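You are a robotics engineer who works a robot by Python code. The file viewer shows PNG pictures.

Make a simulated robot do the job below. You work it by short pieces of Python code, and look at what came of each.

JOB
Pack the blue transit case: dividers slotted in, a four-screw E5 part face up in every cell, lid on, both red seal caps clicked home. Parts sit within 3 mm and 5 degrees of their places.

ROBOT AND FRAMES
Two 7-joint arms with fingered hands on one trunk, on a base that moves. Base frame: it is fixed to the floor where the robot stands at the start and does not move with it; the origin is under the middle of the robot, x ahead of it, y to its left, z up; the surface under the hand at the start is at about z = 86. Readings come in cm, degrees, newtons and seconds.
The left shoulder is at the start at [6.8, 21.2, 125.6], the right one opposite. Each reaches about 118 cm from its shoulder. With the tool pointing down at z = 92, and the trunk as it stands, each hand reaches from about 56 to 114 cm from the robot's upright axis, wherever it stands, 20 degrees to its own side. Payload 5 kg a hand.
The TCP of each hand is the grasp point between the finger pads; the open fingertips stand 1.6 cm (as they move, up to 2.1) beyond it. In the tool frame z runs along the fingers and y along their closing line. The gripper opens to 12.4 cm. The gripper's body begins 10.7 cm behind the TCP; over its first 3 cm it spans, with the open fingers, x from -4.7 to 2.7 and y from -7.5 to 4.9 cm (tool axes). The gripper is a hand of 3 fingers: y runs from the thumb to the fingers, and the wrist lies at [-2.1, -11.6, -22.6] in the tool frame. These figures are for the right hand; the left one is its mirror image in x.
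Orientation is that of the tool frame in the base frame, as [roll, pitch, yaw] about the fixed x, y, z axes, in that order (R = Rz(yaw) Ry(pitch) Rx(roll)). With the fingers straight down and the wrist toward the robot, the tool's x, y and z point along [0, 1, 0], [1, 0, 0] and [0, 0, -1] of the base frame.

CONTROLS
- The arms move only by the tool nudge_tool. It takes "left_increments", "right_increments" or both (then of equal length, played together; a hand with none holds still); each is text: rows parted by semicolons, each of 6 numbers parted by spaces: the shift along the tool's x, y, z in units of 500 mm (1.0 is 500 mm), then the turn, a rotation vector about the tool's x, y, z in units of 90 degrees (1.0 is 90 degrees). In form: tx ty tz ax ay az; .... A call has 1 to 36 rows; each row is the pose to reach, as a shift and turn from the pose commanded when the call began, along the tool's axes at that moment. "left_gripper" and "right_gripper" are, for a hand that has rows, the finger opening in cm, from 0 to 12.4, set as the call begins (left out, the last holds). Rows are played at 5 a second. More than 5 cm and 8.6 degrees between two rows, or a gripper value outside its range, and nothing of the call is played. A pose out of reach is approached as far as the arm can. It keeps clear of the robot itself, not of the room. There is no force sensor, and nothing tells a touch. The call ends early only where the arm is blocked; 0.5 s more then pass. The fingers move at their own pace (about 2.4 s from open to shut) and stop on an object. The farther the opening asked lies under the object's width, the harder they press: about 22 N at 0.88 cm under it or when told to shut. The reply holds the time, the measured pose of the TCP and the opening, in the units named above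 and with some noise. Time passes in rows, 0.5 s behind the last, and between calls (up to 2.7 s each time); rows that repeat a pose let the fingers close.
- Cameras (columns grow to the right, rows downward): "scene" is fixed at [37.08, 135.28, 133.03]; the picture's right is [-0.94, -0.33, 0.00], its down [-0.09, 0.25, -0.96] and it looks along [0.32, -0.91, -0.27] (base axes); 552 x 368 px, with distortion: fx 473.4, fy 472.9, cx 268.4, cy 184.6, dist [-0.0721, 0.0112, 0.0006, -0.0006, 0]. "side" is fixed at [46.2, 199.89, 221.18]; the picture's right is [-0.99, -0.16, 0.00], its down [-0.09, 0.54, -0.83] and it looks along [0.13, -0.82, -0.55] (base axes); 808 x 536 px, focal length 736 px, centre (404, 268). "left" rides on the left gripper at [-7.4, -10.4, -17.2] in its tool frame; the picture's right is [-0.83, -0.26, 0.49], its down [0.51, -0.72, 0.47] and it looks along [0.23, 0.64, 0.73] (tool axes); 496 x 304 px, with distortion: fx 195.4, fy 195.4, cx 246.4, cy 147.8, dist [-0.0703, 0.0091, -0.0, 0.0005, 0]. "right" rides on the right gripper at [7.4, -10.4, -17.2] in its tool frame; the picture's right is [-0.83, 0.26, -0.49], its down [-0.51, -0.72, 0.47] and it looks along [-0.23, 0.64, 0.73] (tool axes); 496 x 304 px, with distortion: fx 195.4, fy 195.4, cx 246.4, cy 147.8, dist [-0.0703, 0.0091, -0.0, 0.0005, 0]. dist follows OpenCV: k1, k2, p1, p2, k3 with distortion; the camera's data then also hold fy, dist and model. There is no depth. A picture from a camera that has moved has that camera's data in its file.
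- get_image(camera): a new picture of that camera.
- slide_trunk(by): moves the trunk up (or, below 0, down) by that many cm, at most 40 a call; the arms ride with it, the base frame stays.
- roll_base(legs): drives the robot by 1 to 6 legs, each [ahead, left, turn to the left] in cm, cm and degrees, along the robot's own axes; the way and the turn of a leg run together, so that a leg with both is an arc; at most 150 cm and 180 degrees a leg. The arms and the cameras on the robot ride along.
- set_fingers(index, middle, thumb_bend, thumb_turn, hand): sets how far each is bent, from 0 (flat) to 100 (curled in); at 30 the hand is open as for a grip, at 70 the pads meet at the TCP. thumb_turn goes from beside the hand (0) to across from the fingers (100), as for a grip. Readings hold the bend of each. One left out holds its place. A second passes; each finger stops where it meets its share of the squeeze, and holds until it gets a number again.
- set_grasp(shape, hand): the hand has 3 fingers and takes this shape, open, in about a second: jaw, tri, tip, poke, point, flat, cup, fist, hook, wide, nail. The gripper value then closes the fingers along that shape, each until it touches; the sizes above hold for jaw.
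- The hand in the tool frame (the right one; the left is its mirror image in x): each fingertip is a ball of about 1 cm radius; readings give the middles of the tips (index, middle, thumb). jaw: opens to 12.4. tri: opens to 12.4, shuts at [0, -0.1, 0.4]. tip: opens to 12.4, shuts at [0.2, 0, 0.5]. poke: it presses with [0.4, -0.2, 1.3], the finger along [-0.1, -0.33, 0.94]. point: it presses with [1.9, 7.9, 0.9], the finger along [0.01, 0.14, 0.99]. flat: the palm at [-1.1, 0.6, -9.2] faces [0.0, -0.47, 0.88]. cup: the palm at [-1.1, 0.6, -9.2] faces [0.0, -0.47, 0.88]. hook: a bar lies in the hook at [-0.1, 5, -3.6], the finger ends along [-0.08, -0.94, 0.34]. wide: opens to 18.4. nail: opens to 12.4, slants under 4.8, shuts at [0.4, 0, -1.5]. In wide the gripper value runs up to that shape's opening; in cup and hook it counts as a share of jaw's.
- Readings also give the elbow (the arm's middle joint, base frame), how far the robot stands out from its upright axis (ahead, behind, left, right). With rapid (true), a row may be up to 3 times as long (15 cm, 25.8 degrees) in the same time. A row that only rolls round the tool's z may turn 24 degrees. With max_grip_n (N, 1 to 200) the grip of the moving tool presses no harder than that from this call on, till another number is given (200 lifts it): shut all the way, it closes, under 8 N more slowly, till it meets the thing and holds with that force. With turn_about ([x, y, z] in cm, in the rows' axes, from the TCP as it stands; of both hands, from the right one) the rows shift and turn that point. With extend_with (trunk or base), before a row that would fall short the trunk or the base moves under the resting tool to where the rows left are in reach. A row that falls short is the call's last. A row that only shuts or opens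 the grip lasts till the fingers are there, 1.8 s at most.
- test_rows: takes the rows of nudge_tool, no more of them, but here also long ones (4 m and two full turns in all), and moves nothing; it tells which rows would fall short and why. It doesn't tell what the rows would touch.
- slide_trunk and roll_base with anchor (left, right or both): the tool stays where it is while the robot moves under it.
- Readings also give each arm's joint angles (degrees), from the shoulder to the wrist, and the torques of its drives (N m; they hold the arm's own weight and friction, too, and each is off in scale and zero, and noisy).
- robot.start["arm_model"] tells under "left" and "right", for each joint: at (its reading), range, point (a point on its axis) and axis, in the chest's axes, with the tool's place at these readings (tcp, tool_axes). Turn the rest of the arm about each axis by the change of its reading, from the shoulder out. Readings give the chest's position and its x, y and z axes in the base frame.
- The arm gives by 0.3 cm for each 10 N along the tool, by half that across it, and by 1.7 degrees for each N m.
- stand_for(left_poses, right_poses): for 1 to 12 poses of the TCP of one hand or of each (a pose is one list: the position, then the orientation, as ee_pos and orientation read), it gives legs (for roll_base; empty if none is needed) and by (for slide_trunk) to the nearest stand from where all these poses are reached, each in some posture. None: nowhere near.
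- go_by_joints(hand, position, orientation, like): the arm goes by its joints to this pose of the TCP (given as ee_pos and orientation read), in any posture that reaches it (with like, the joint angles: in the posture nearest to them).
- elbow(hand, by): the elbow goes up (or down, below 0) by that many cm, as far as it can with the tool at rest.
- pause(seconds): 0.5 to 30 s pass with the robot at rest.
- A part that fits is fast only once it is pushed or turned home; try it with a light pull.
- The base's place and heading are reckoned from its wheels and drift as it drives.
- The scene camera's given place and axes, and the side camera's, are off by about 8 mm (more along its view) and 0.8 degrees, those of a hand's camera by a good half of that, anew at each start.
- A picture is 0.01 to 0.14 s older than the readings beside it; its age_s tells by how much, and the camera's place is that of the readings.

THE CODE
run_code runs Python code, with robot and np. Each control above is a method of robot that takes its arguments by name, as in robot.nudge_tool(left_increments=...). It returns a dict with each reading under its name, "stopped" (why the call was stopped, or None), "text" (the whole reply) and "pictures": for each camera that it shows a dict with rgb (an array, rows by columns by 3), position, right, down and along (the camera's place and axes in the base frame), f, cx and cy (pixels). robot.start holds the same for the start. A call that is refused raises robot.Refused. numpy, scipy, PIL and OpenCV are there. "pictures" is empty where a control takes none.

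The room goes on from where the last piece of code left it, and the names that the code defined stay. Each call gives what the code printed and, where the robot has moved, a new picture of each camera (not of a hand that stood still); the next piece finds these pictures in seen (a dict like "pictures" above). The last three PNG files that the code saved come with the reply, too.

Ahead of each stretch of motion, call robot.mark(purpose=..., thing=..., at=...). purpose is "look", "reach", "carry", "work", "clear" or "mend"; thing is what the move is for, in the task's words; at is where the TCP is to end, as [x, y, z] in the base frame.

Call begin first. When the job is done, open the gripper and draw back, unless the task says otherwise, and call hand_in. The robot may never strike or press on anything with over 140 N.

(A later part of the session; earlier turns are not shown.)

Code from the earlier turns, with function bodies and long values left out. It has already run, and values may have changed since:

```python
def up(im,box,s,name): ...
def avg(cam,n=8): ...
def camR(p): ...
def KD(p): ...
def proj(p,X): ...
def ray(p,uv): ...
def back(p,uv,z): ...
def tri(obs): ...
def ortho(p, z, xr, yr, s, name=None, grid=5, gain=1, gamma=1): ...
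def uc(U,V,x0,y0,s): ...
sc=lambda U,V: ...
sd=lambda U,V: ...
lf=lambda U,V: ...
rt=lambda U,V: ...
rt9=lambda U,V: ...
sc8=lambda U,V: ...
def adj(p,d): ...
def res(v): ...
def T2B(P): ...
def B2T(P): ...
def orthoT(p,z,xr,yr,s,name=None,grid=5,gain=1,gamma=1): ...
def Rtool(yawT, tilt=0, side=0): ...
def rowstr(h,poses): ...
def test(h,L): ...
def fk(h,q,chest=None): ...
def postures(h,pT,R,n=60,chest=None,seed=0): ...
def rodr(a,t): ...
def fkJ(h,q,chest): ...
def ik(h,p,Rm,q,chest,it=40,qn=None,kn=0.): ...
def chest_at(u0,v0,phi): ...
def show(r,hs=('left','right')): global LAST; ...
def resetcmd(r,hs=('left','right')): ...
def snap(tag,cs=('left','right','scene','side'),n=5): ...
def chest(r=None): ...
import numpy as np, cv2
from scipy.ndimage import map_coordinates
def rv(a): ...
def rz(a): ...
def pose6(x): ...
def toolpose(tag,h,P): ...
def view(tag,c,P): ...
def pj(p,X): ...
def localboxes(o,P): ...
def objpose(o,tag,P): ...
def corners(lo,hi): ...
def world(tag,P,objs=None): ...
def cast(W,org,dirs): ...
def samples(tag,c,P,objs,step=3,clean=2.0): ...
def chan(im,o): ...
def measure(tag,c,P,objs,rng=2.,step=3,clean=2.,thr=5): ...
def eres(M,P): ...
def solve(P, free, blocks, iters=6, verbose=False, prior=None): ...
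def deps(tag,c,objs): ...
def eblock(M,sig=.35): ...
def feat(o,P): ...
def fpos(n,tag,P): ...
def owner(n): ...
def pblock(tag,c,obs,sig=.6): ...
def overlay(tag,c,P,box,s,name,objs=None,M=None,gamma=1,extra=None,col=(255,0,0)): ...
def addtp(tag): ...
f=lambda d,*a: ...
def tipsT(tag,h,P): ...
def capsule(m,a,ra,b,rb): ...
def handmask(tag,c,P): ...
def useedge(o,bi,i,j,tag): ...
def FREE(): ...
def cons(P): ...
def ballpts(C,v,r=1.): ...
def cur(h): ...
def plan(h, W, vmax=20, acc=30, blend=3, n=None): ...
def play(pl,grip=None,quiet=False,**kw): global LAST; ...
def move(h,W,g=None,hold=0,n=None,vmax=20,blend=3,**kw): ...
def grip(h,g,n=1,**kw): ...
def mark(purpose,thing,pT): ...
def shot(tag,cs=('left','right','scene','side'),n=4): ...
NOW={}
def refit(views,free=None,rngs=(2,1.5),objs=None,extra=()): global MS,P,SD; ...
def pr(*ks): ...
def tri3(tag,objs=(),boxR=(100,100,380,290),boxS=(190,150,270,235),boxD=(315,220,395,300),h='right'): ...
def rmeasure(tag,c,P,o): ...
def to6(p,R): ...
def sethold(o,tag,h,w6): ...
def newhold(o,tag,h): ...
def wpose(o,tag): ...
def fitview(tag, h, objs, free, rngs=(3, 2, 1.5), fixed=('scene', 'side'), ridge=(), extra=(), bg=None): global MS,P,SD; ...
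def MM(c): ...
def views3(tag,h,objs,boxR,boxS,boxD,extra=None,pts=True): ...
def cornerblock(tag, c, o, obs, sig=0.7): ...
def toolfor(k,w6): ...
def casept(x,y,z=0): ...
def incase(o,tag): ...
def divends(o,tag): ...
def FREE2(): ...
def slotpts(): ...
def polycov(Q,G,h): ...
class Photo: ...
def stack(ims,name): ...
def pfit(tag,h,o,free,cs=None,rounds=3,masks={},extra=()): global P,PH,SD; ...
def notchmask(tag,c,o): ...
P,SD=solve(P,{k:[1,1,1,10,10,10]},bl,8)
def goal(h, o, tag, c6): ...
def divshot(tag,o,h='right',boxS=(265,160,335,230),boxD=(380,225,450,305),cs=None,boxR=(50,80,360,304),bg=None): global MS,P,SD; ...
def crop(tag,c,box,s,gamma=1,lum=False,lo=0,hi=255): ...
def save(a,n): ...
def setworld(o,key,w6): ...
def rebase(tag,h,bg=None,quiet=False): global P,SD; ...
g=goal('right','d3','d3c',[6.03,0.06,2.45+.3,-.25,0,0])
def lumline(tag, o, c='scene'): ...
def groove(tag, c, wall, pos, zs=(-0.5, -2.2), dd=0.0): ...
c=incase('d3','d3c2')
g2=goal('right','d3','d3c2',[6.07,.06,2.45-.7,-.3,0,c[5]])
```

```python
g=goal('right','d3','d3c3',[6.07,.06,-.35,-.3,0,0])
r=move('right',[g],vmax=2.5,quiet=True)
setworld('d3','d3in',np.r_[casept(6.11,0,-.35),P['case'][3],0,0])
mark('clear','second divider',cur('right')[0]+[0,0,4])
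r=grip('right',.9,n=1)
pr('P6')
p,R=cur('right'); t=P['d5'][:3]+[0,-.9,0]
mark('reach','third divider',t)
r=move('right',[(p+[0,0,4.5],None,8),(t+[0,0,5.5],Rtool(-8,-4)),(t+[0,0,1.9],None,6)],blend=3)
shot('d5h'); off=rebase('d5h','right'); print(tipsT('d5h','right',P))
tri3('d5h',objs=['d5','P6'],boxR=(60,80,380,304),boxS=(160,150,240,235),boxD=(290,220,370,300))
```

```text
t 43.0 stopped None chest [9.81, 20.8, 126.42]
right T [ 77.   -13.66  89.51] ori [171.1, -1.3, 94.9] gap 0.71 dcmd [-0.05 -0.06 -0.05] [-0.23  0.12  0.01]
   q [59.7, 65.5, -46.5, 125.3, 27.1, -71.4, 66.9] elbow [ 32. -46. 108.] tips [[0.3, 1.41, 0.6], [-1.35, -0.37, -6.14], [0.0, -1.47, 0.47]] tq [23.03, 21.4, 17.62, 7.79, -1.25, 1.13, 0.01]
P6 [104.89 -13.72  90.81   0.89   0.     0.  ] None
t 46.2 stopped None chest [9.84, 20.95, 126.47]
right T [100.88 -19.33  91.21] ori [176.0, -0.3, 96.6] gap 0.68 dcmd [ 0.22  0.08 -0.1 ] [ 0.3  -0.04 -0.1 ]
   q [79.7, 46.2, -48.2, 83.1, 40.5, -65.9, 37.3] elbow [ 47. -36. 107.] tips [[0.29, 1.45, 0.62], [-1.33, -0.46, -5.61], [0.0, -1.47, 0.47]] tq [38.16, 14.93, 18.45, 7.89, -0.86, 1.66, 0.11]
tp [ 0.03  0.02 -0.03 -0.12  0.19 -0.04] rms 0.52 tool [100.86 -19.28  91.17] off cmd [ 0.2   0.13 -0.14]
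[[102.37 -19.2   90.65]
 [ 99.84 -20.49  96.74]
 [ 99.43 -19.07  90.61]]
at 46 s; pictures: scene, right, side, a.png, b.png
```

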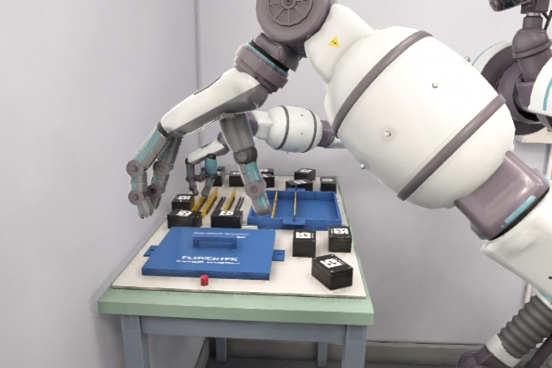

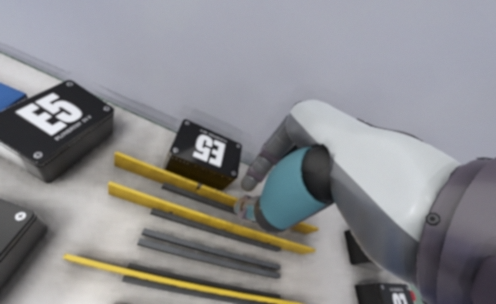

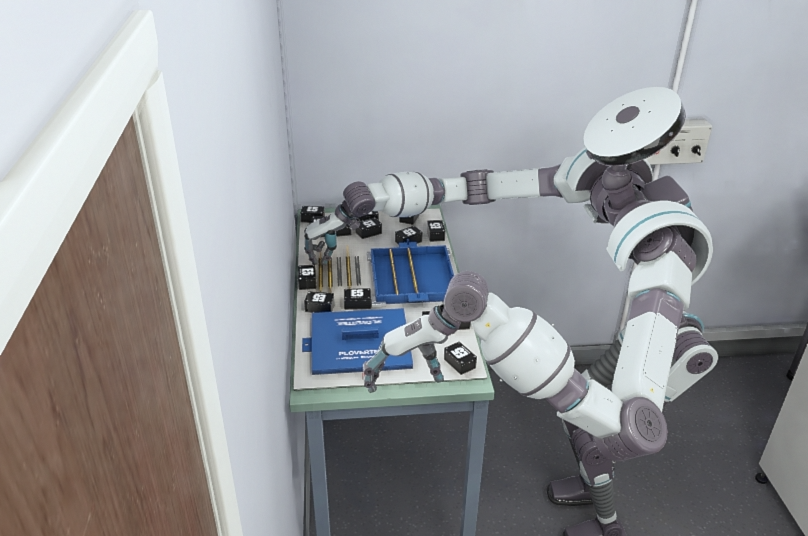

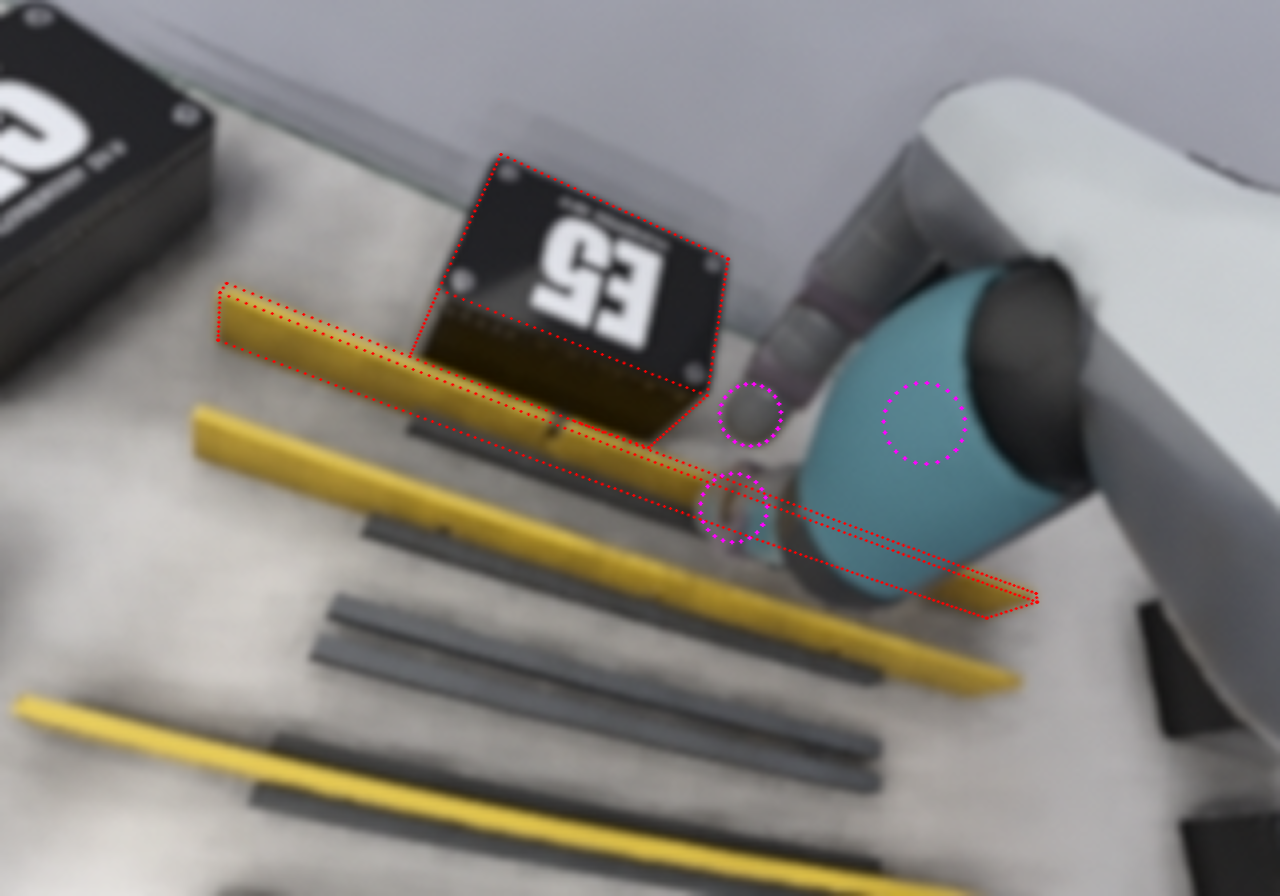

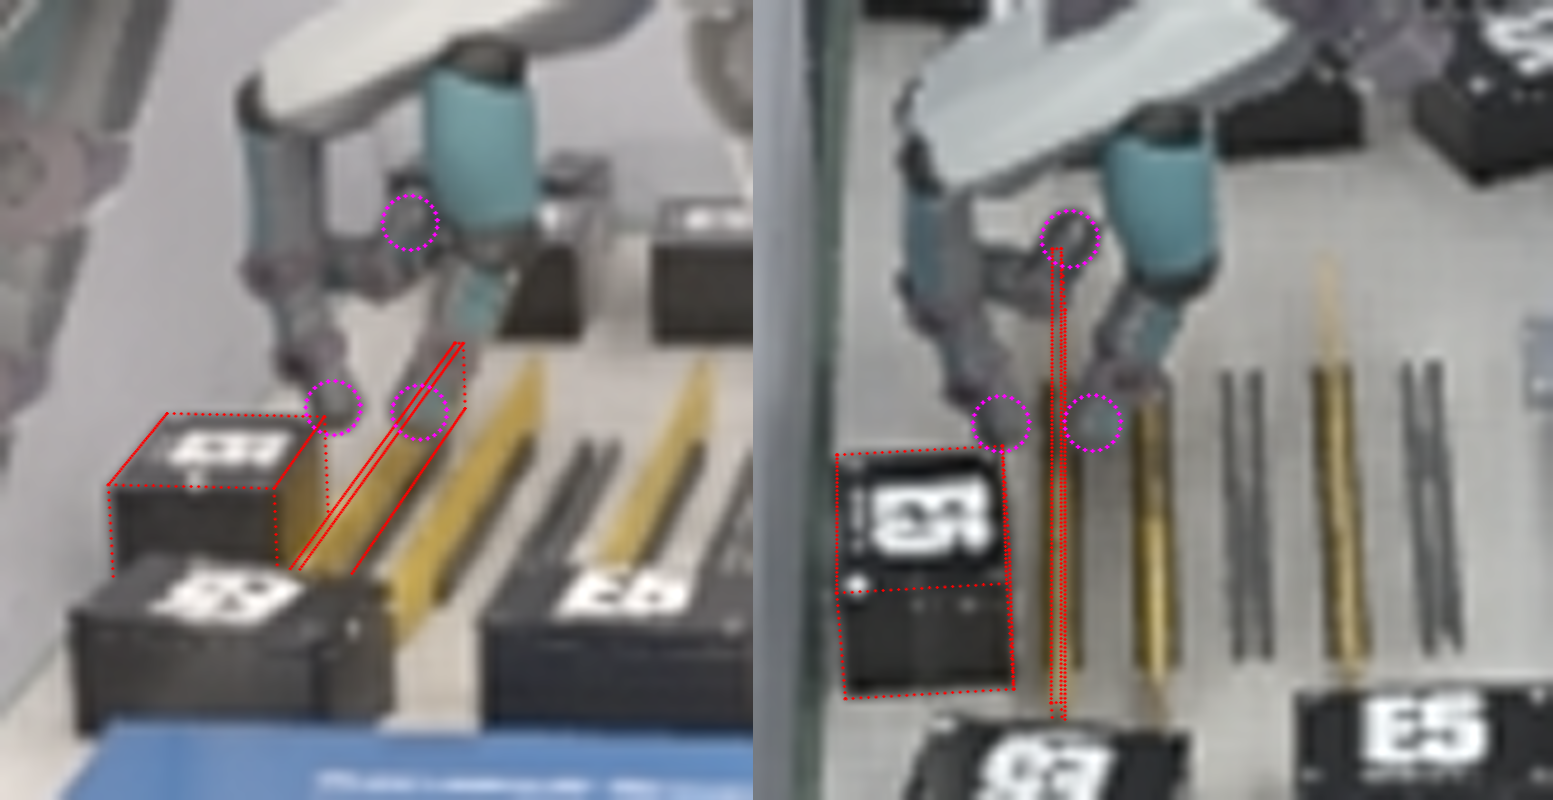

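```python
P['dstd@R']=np.array([.25,.95,-.04,8.,0,8.5])
tp,tR=toolfor('dstd@R',np.r_[casept(-6.11,.05,2.45+1.3),P['case'][3]-.2,0,0])
test('right',[(tp,tR),(tp-[0,0,4],tR)])
t=P['d5'][:3]+[-.05,-.9,-.0]
r=move('right',[(t,None)],g=.7,vmax=3)
r=grip('right',0,n=1,max_grip_n=10)
assert r['right_fingertips'][0][1]<1.05
mark('carry','third divider',casept(-6.11,0,0))
p,R=cur('right')
r=move('right',[(p+[0,0,6.3],None,6),(tp+[0,0,1.8],tR),(tp,None,3)],vmax=14,blend=2)
NOW['d5']='dstd@R'
divshot('d5c','d5',boxS=(280,160,350,230),boxD=(395,225,465,305),cs=('right','scene'))
lumline('d5c','d5')
```

```text
every row is in reach
right fingertips at the last pose, as now bent (base frame): [[67.5, 3.0, 89.3], [65.0, 1.0, 95.2], [64.7, 2.4, 89.1]]
t 47.4 stopped None chest [9.83, 20.95, 126.47]
right T [100.74 -19.23  89.29] ori [176.0, -0.3, 96.6] gap 0.6 dcmd [ 0.13  0.18 -0.12] [ 0.3  -0.04 -0.1 ]
   q [78.4, 45.9, -48.3, 82.7, 39.6, -64.6, 37.6] elbow [ 46. -36. 106.] tips [[0.29, 1.23, 0.57], [-1.33, -0.46, -5.61], [0.0, -1.47, 0.47]] tq [37.73, 14.53, 17.55, 8.28, -0.78, 1.53, 0.1]
t 48.3 stopped None chest [9.83, 20.95, 126.47]
right T [100.73 -19.25  89.27] ori [176.0, -0.2, 96.6] gap 0.0 dcmd [ 0.12  0.16 -0.14] [ 0.2  -0.03 -0.1 ]
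   q [78.4, 45.9, -48.3, 82.6, 39.6, -64.6, 37.6] elbow [ 46. -36. 106.] tips [[0.41, 0.74, 0.53], [-1.23, -0.51, -5.85], [-0.03, -1.02, 0.32]] tq [38.0, 14.95, 17.83, 7.85, -0.83, 1.55, 0.17]
t 52.9 stopped None chest [9.83, 20.95, 126.52]
right T [ 64.66 -14.44  93.56] ori [171.7, -1.1, 96.2] gap 0.0 dcmd [ 0.05 -0.13 -0.11] [-0.06  0.13 -0.14]
   q [52.2, 81.5, -43.4, 142.4, 28.7, -70.2, 76.7] elbow [ 24. -51. 118.] tips [[0.41, 0.74, 0.53], [-1.29, -0.18, -7.1], [0.03, -1.01, 0.25]] tq [15.33, 26.34, 14.97, 4.94, -1.36, 1.04, 0.18]
tp [-0.02  0.01  0.05 -0.12  0.02 -0.13] 0.6005727193067029
[('right', 3172, 4.3, [87.0, -20.0, -9.0, 58.0]), ('scene', 298, 9.9, [85.0, -115.0, -19.0, 12.0])]
d5@Rd5c [-0.09  0.77  0.14 10.93 -0.02  8.48] [0.   0.   0.01 0.02 0.04 0.04]
d5 in case [-6.56 -0.19  3.78  2.46 -0.62  0.2 ] bottom ends [-7.14 13.02  1.19] [ -6.   -13.45   1.48]
scene [(11, 0.08), (8, 0.08), (5, 0.1), (2, 0.04), (-6, -0.5), (-9, -0.5), (-11, -0.5), (-12, -0.5)]
at 53 s; pictures: scene, right, side, c.png, a.png, b.png
```

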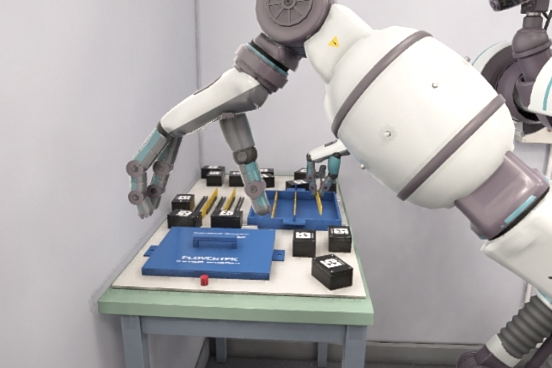

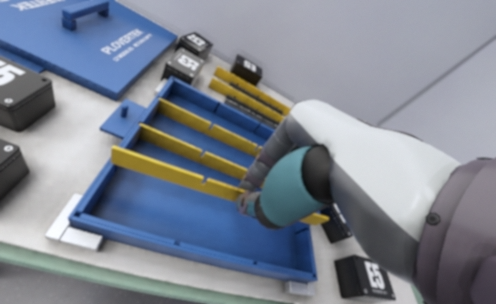

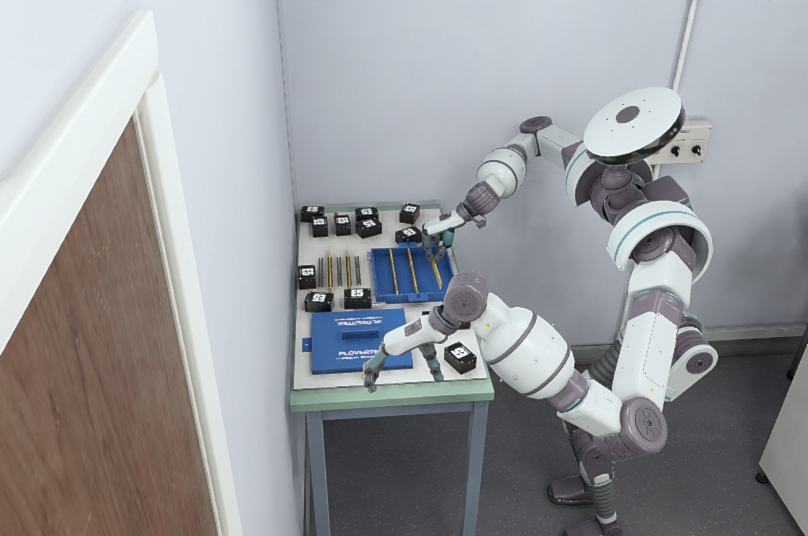

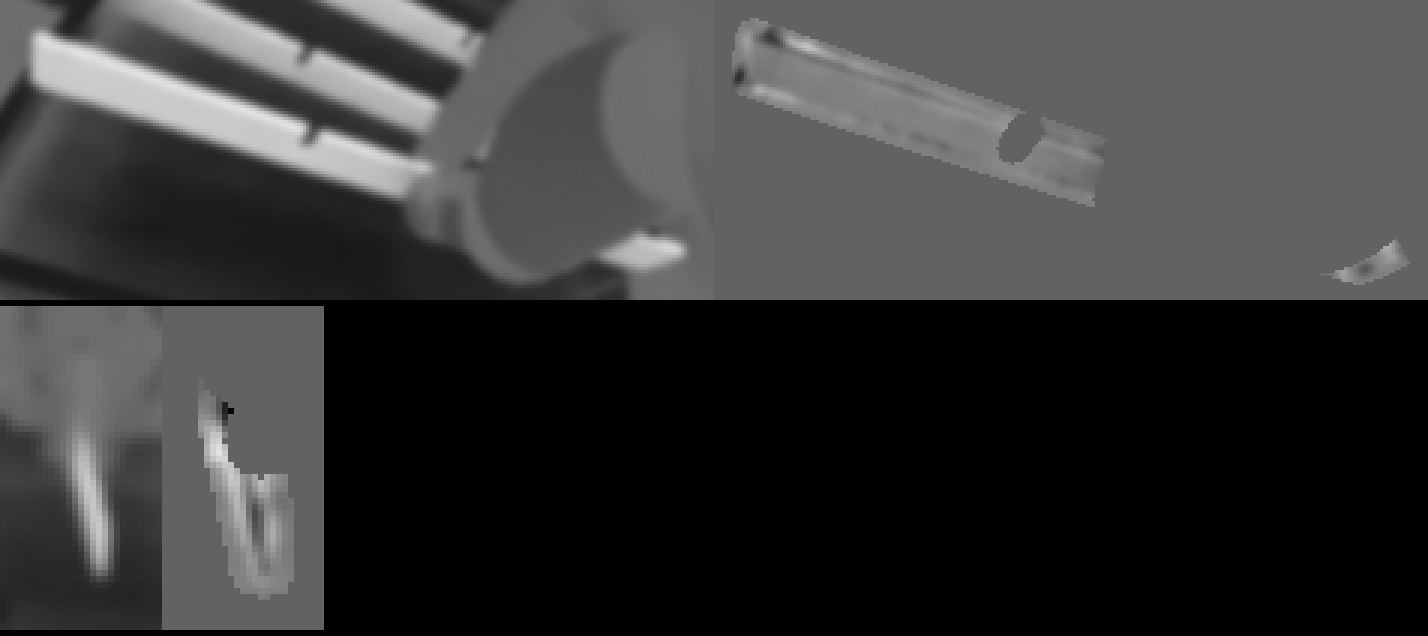

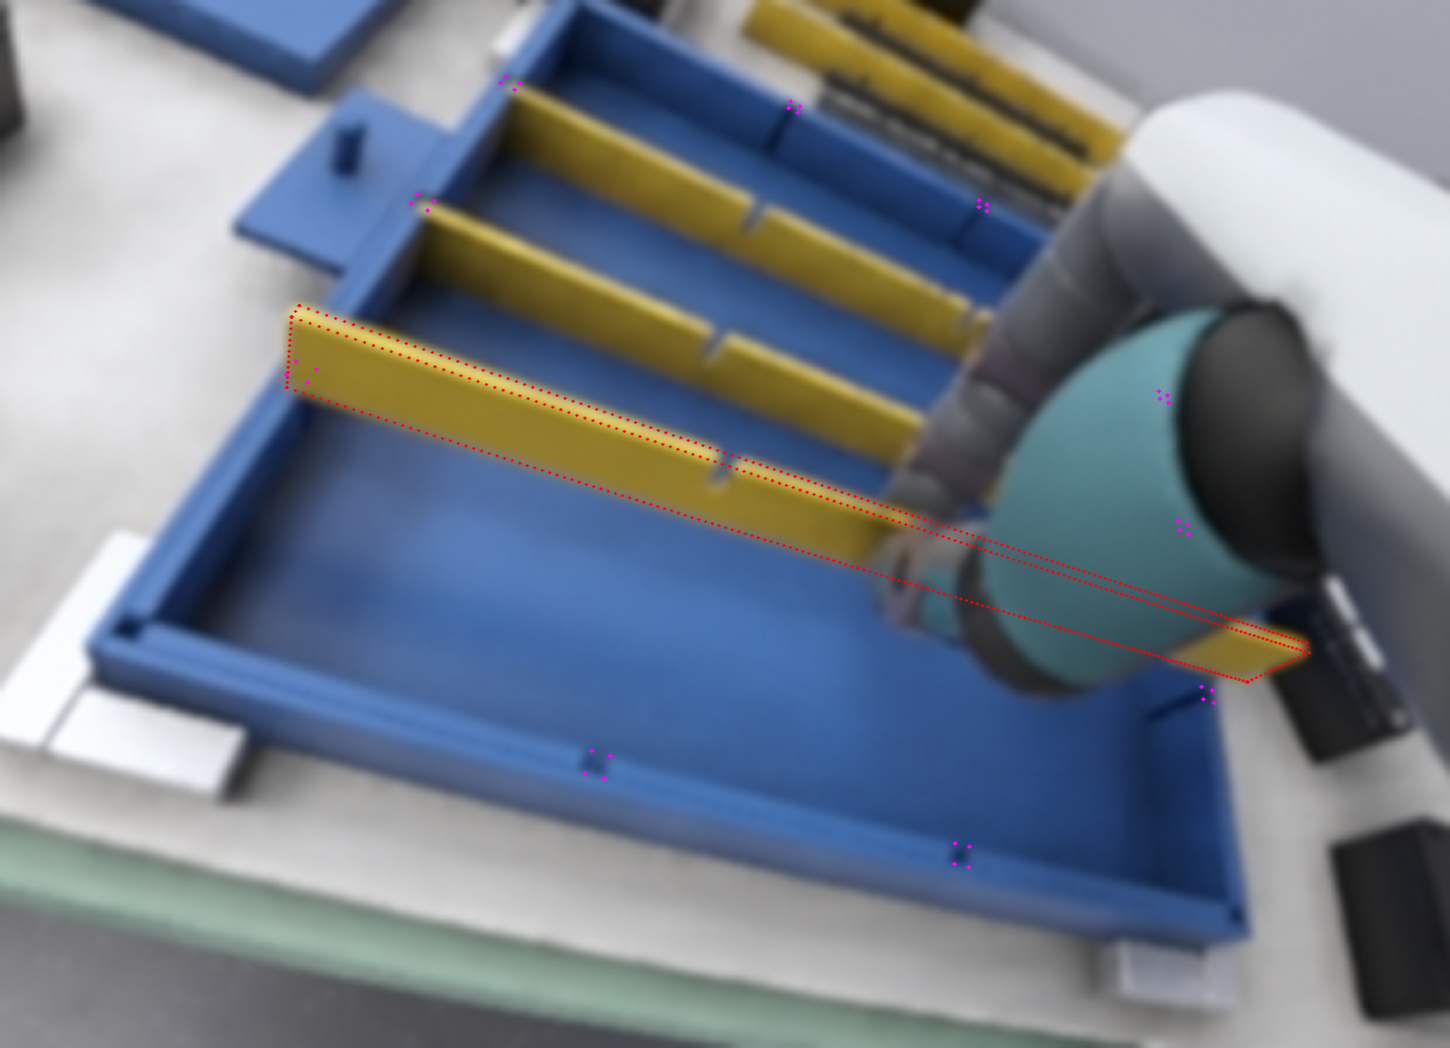

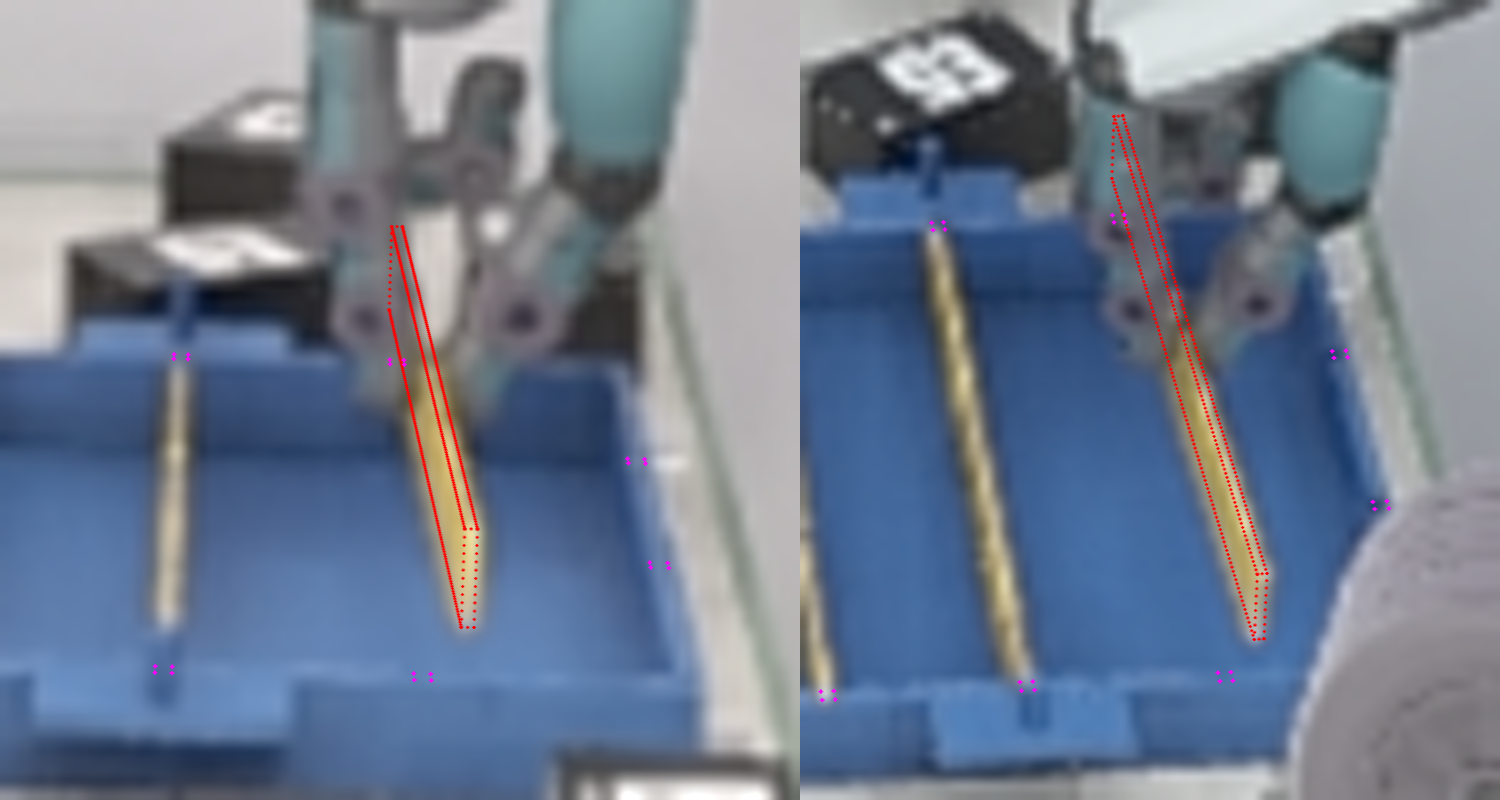

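```python
g=goal('right','d5','d5c',[-6.15,0.06,2.45+.3,-.3,0,0])
r=move('right',[g],vmax=3)
BG=['case','lid','P2','P3','P4','P5','P7']
divshot('d5c2','d5',boxS=(280,160,350,230),boxD=(395,225,465,305),cs=('right','scene','side'),bg=BG)
lumline('d5c2','d5')
print([groove('d5c2','right','v-',-6.11,(-1,-2.2)),groove('d5c','right','v-',-6.11),[groove('d5c2','right',w,x,(0,0),.2) for w in('u+','u-') for x in(4.39,-4.39)]])
m=measure('d5c2','right',P,['d1','d3']); Q,sd=solve(P,{'d1in':[.05,.2,.3,0,0,0],'d3in':[.05,.2,.3,0,0,0]},[eblock(m)],5); print(Q['d1in']-P['d1in'],Q['d3in']-P['d3in'])
```

```text
t 53.9 stopped None chest [9.93, 20.89, 126.49]
right T [ 64.96 -14.08  92.62] ori [171.6, -1.7, 93.6] gap 0.0 dcmd [-0.02 -0.02 -0.01] [-0.1   0.12  0.02]
   q [53.8, 79.4, -46.2, 141.8, 26.2, -72.6, 79.5] elbow [ 25. -50. 117.] tips [[0.41, 0.74, 0.53], [-1.29, -0.18, -7.1], [0.03, -1.01, 0.25]] tq [15.36, 24.77, 14.64, 6.14, -1.39, 0.79, 0.12]
tp [-0.07  0.01  0.04  0.2   0.24 -0.04] 0.43168582965357055
[('right', 3180, 4.4, [86.0, -22.0, -18.0, 65.0]), ('scene', 250, 6.6, [135.0, -7.0, -4.0, -0.0]), ('side', 131, 11.9, [115.0, -29.0, -0.0, -24.0])]
d5@Rd5c2 [-0.07  0.82  0.07 10.87 -0.04  8.66] [0.   0.   0.01 0.02 0.05 0.04]
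d5 in case [-6.08  0.27  2.83 -0.18  0.28  0.31] bottom ends [-6.06 13.53  0.45] [ -6.14 -12.97   0.32]
scene [(11, 0.12), (8, 0.18), (5, 0.14), (2, 0.02), (-6, -0.5), (-9, -0.34), (-11, -0.42), (-12, -0.5)]
[None, None, [(4.45, 0.5), (-4.41, 0.74), (4.38, 0.56), (-4.4, 0.44)]]
[ 0.01 -0.    0.27  0.    0.    0.  ] [ 0.01 -0.    0.27  0.    0.    0.  ]
at 54 s; pictures: scene, right, side, c.png, a.png, b.png
```

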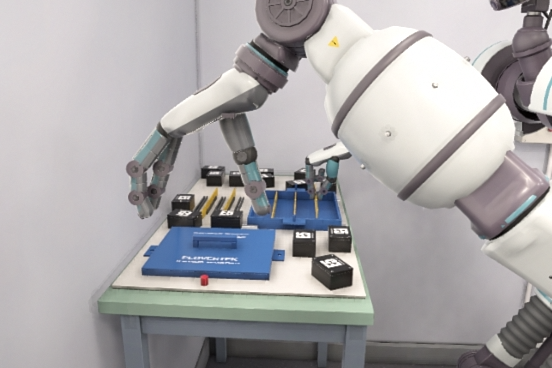

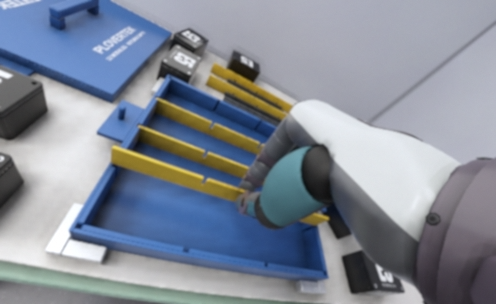

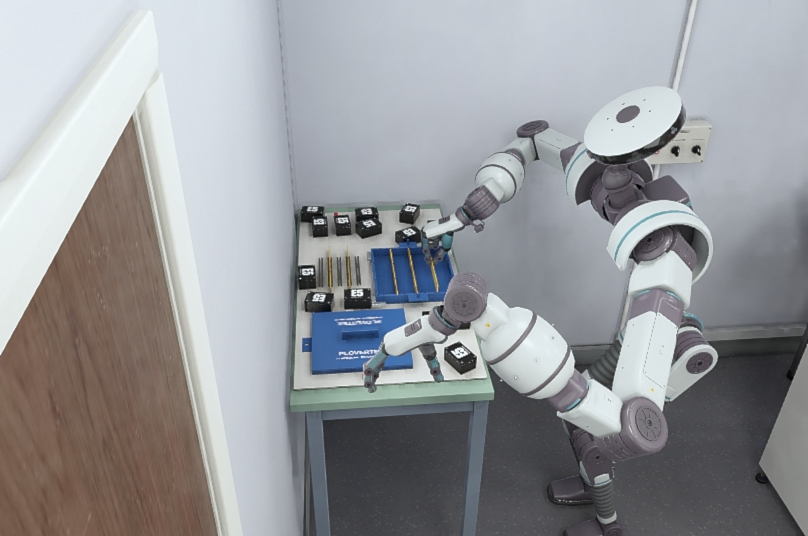

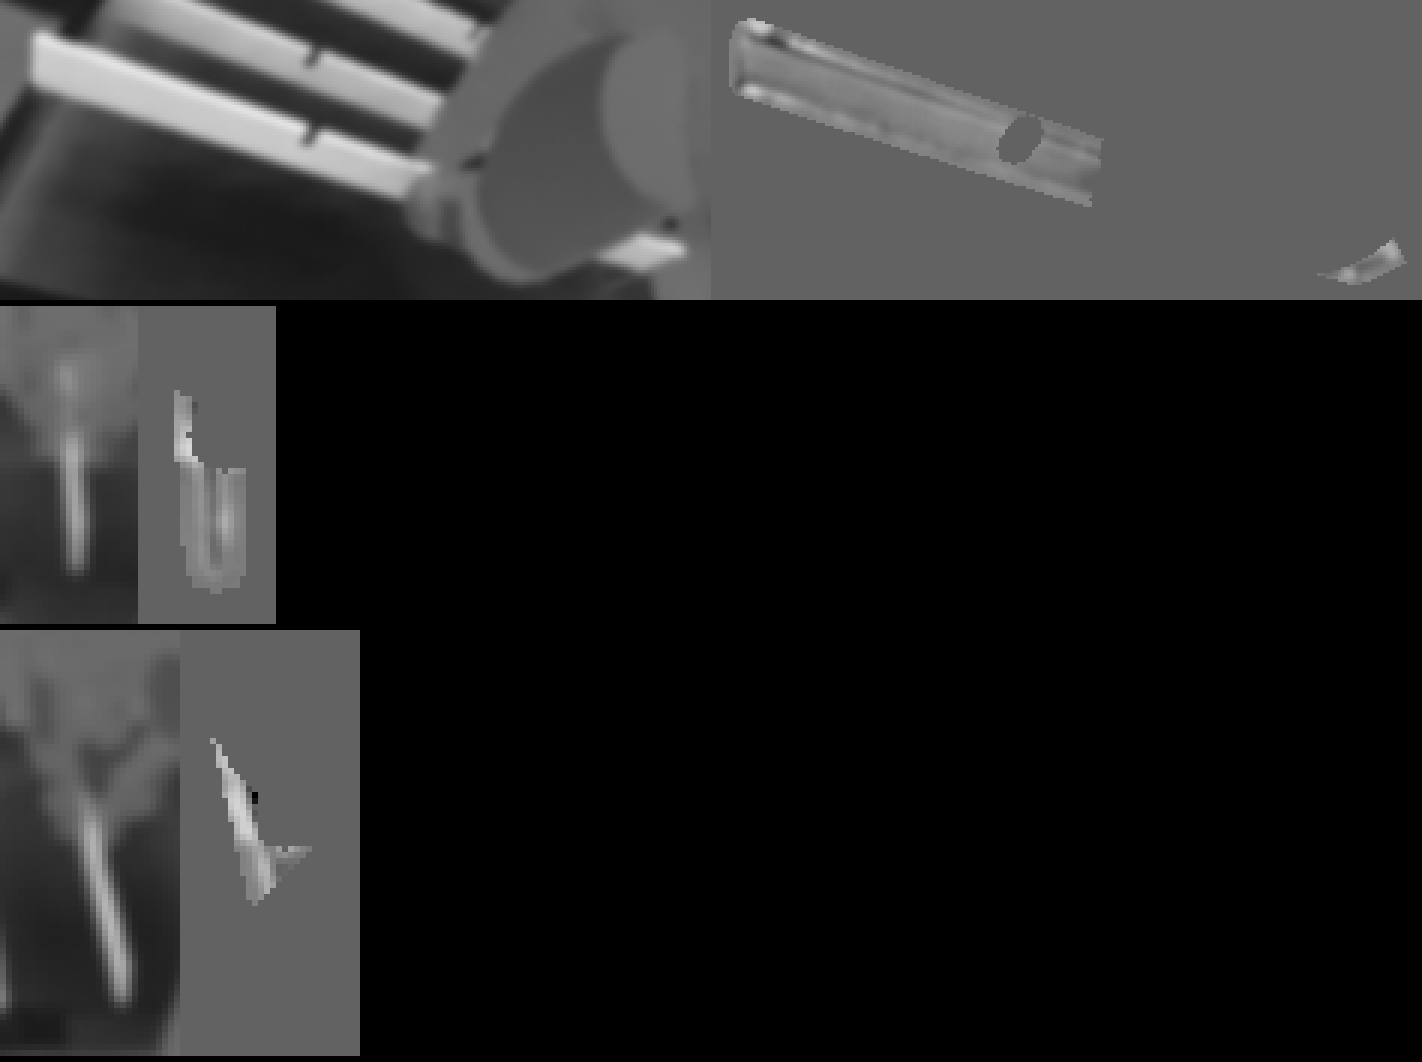

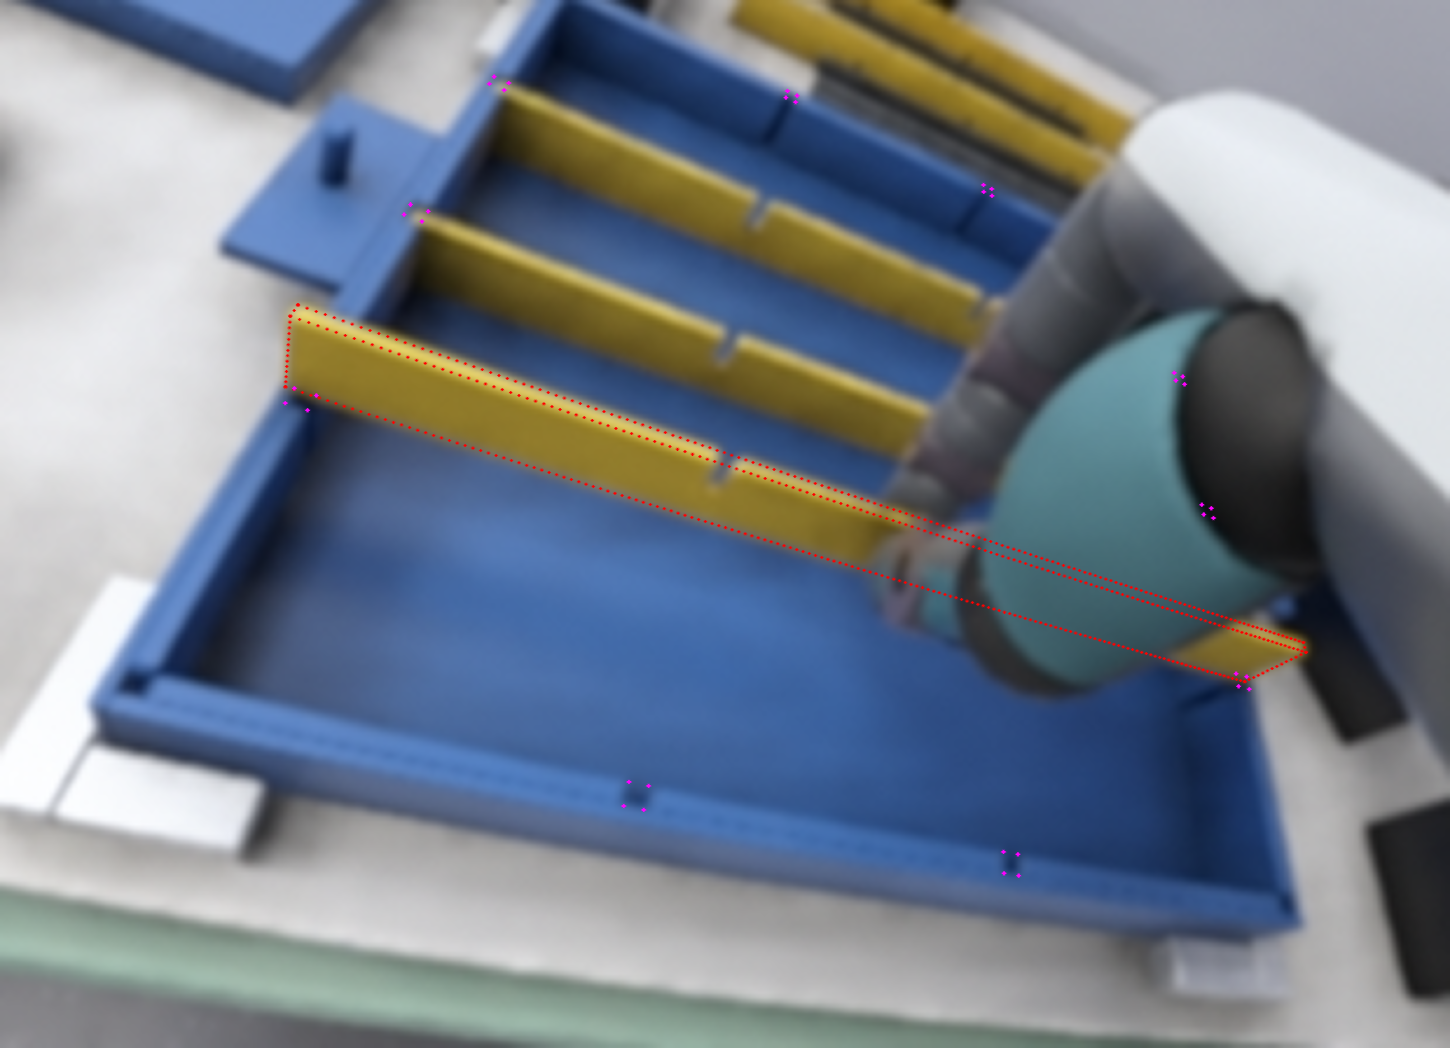

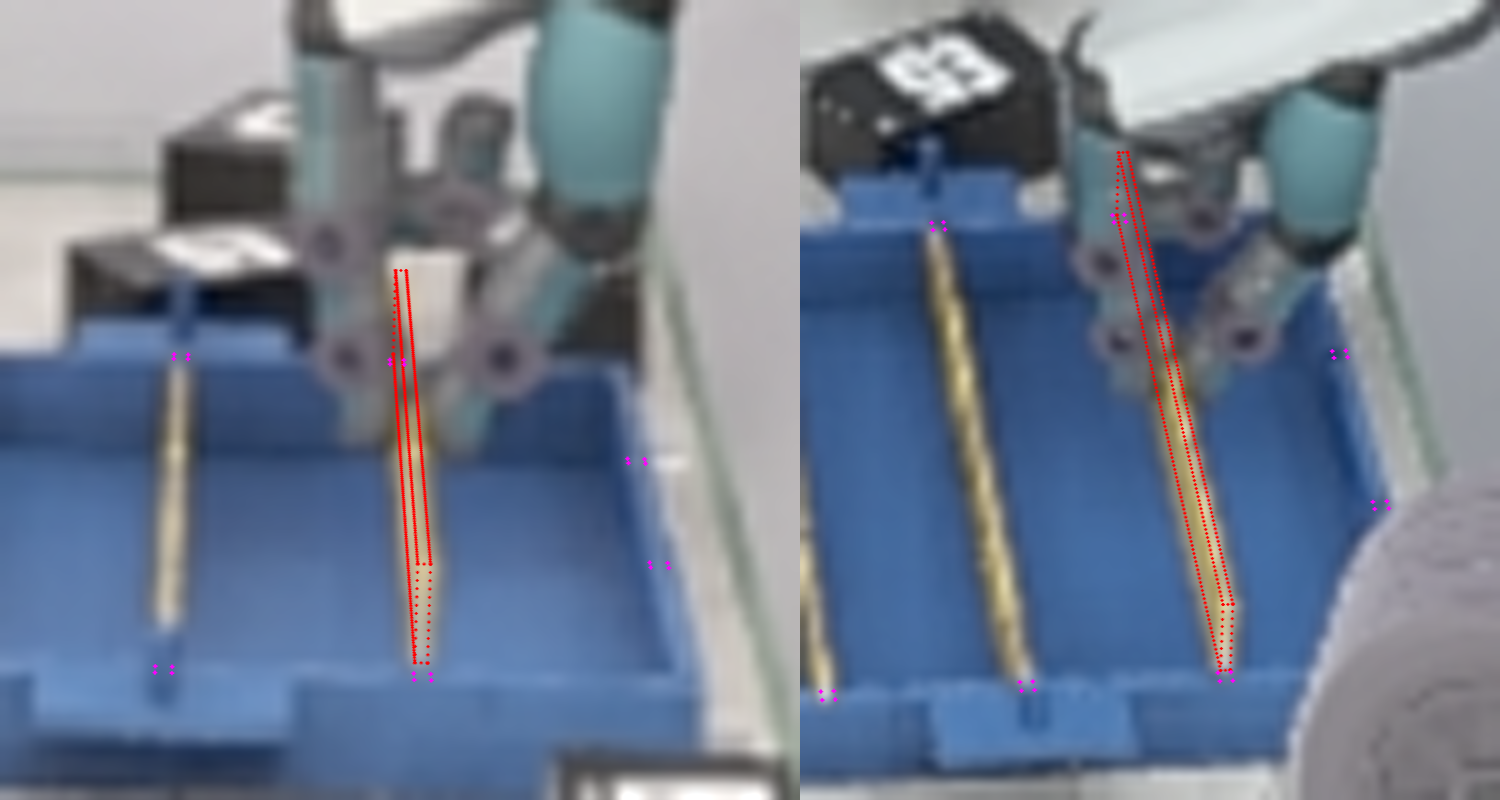

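```python
P['d1in'][2]+=.27; P['d3in'][2]+=.27
g1=goal('right','d5','d5c2',[-6.15,.05,2.45+.3,-.25,0,.3]); g2=goal('right','d5','d5c2',[-6.15,.05,2.45-.7,-.25,0,.3])
r=move('right',[g1,(g2[0],g2[1],1.5)],vmax=.8,blend=.05)
divshot('d5c3','d5',boxS=(280,160,350,230),boxD=(395,225,465,305),cs=('right','scene','side'),bg=BG)
```

```text
t 55.3 stopped None chest [9.91, 20.87, 126.49]
right T [ 64.91 -14.37  91.52] ori [171.6, -1.8, 93.7] gap 0.0 dcmd [-0.01 -0.1  -0.03] [0.27 0.11 0.19]
   q [52.5, 79.6, -46.7, 141.4, 24.7, -71.4, 80.2] elbow [ 24. -50. 117.] tips [[0.41, 0.74, 0.53], [-1.29, -0.18, -7.1], [0.03, -1.01, 0.25]] tq [15.25, 26.37, 14.49, 6.17, -1.52, 0.79, 0.09]
tp [-0.08  0.01  0.14  0.14  0.2  -0.12] 0.4001197963942822
[('right', 3124, 5.1, [73.0, -14.0, -33.0, 81.0]), ('scene', 268, 8.8, [145.0, 18.0, -55.0, -10.0]), ('side', 115, 13.7, [100.0, -67.0, -0.0, -17.0])]
d5@Rd5c3 [-0.07  0.74  0.06 11.07  0.39  8.05] [0.   0.01 0.01 0.03 0.05 0.05]
d5 in case [-6.24 -0.12  1.78  0.09  0.7  -0.36] bottom ends [-6.25 13.16 -0.5 ] [ -6.2  -13.34  -0.83]
at 55 s; pictures: scene, right, side, c.png, a.png, b.png
```

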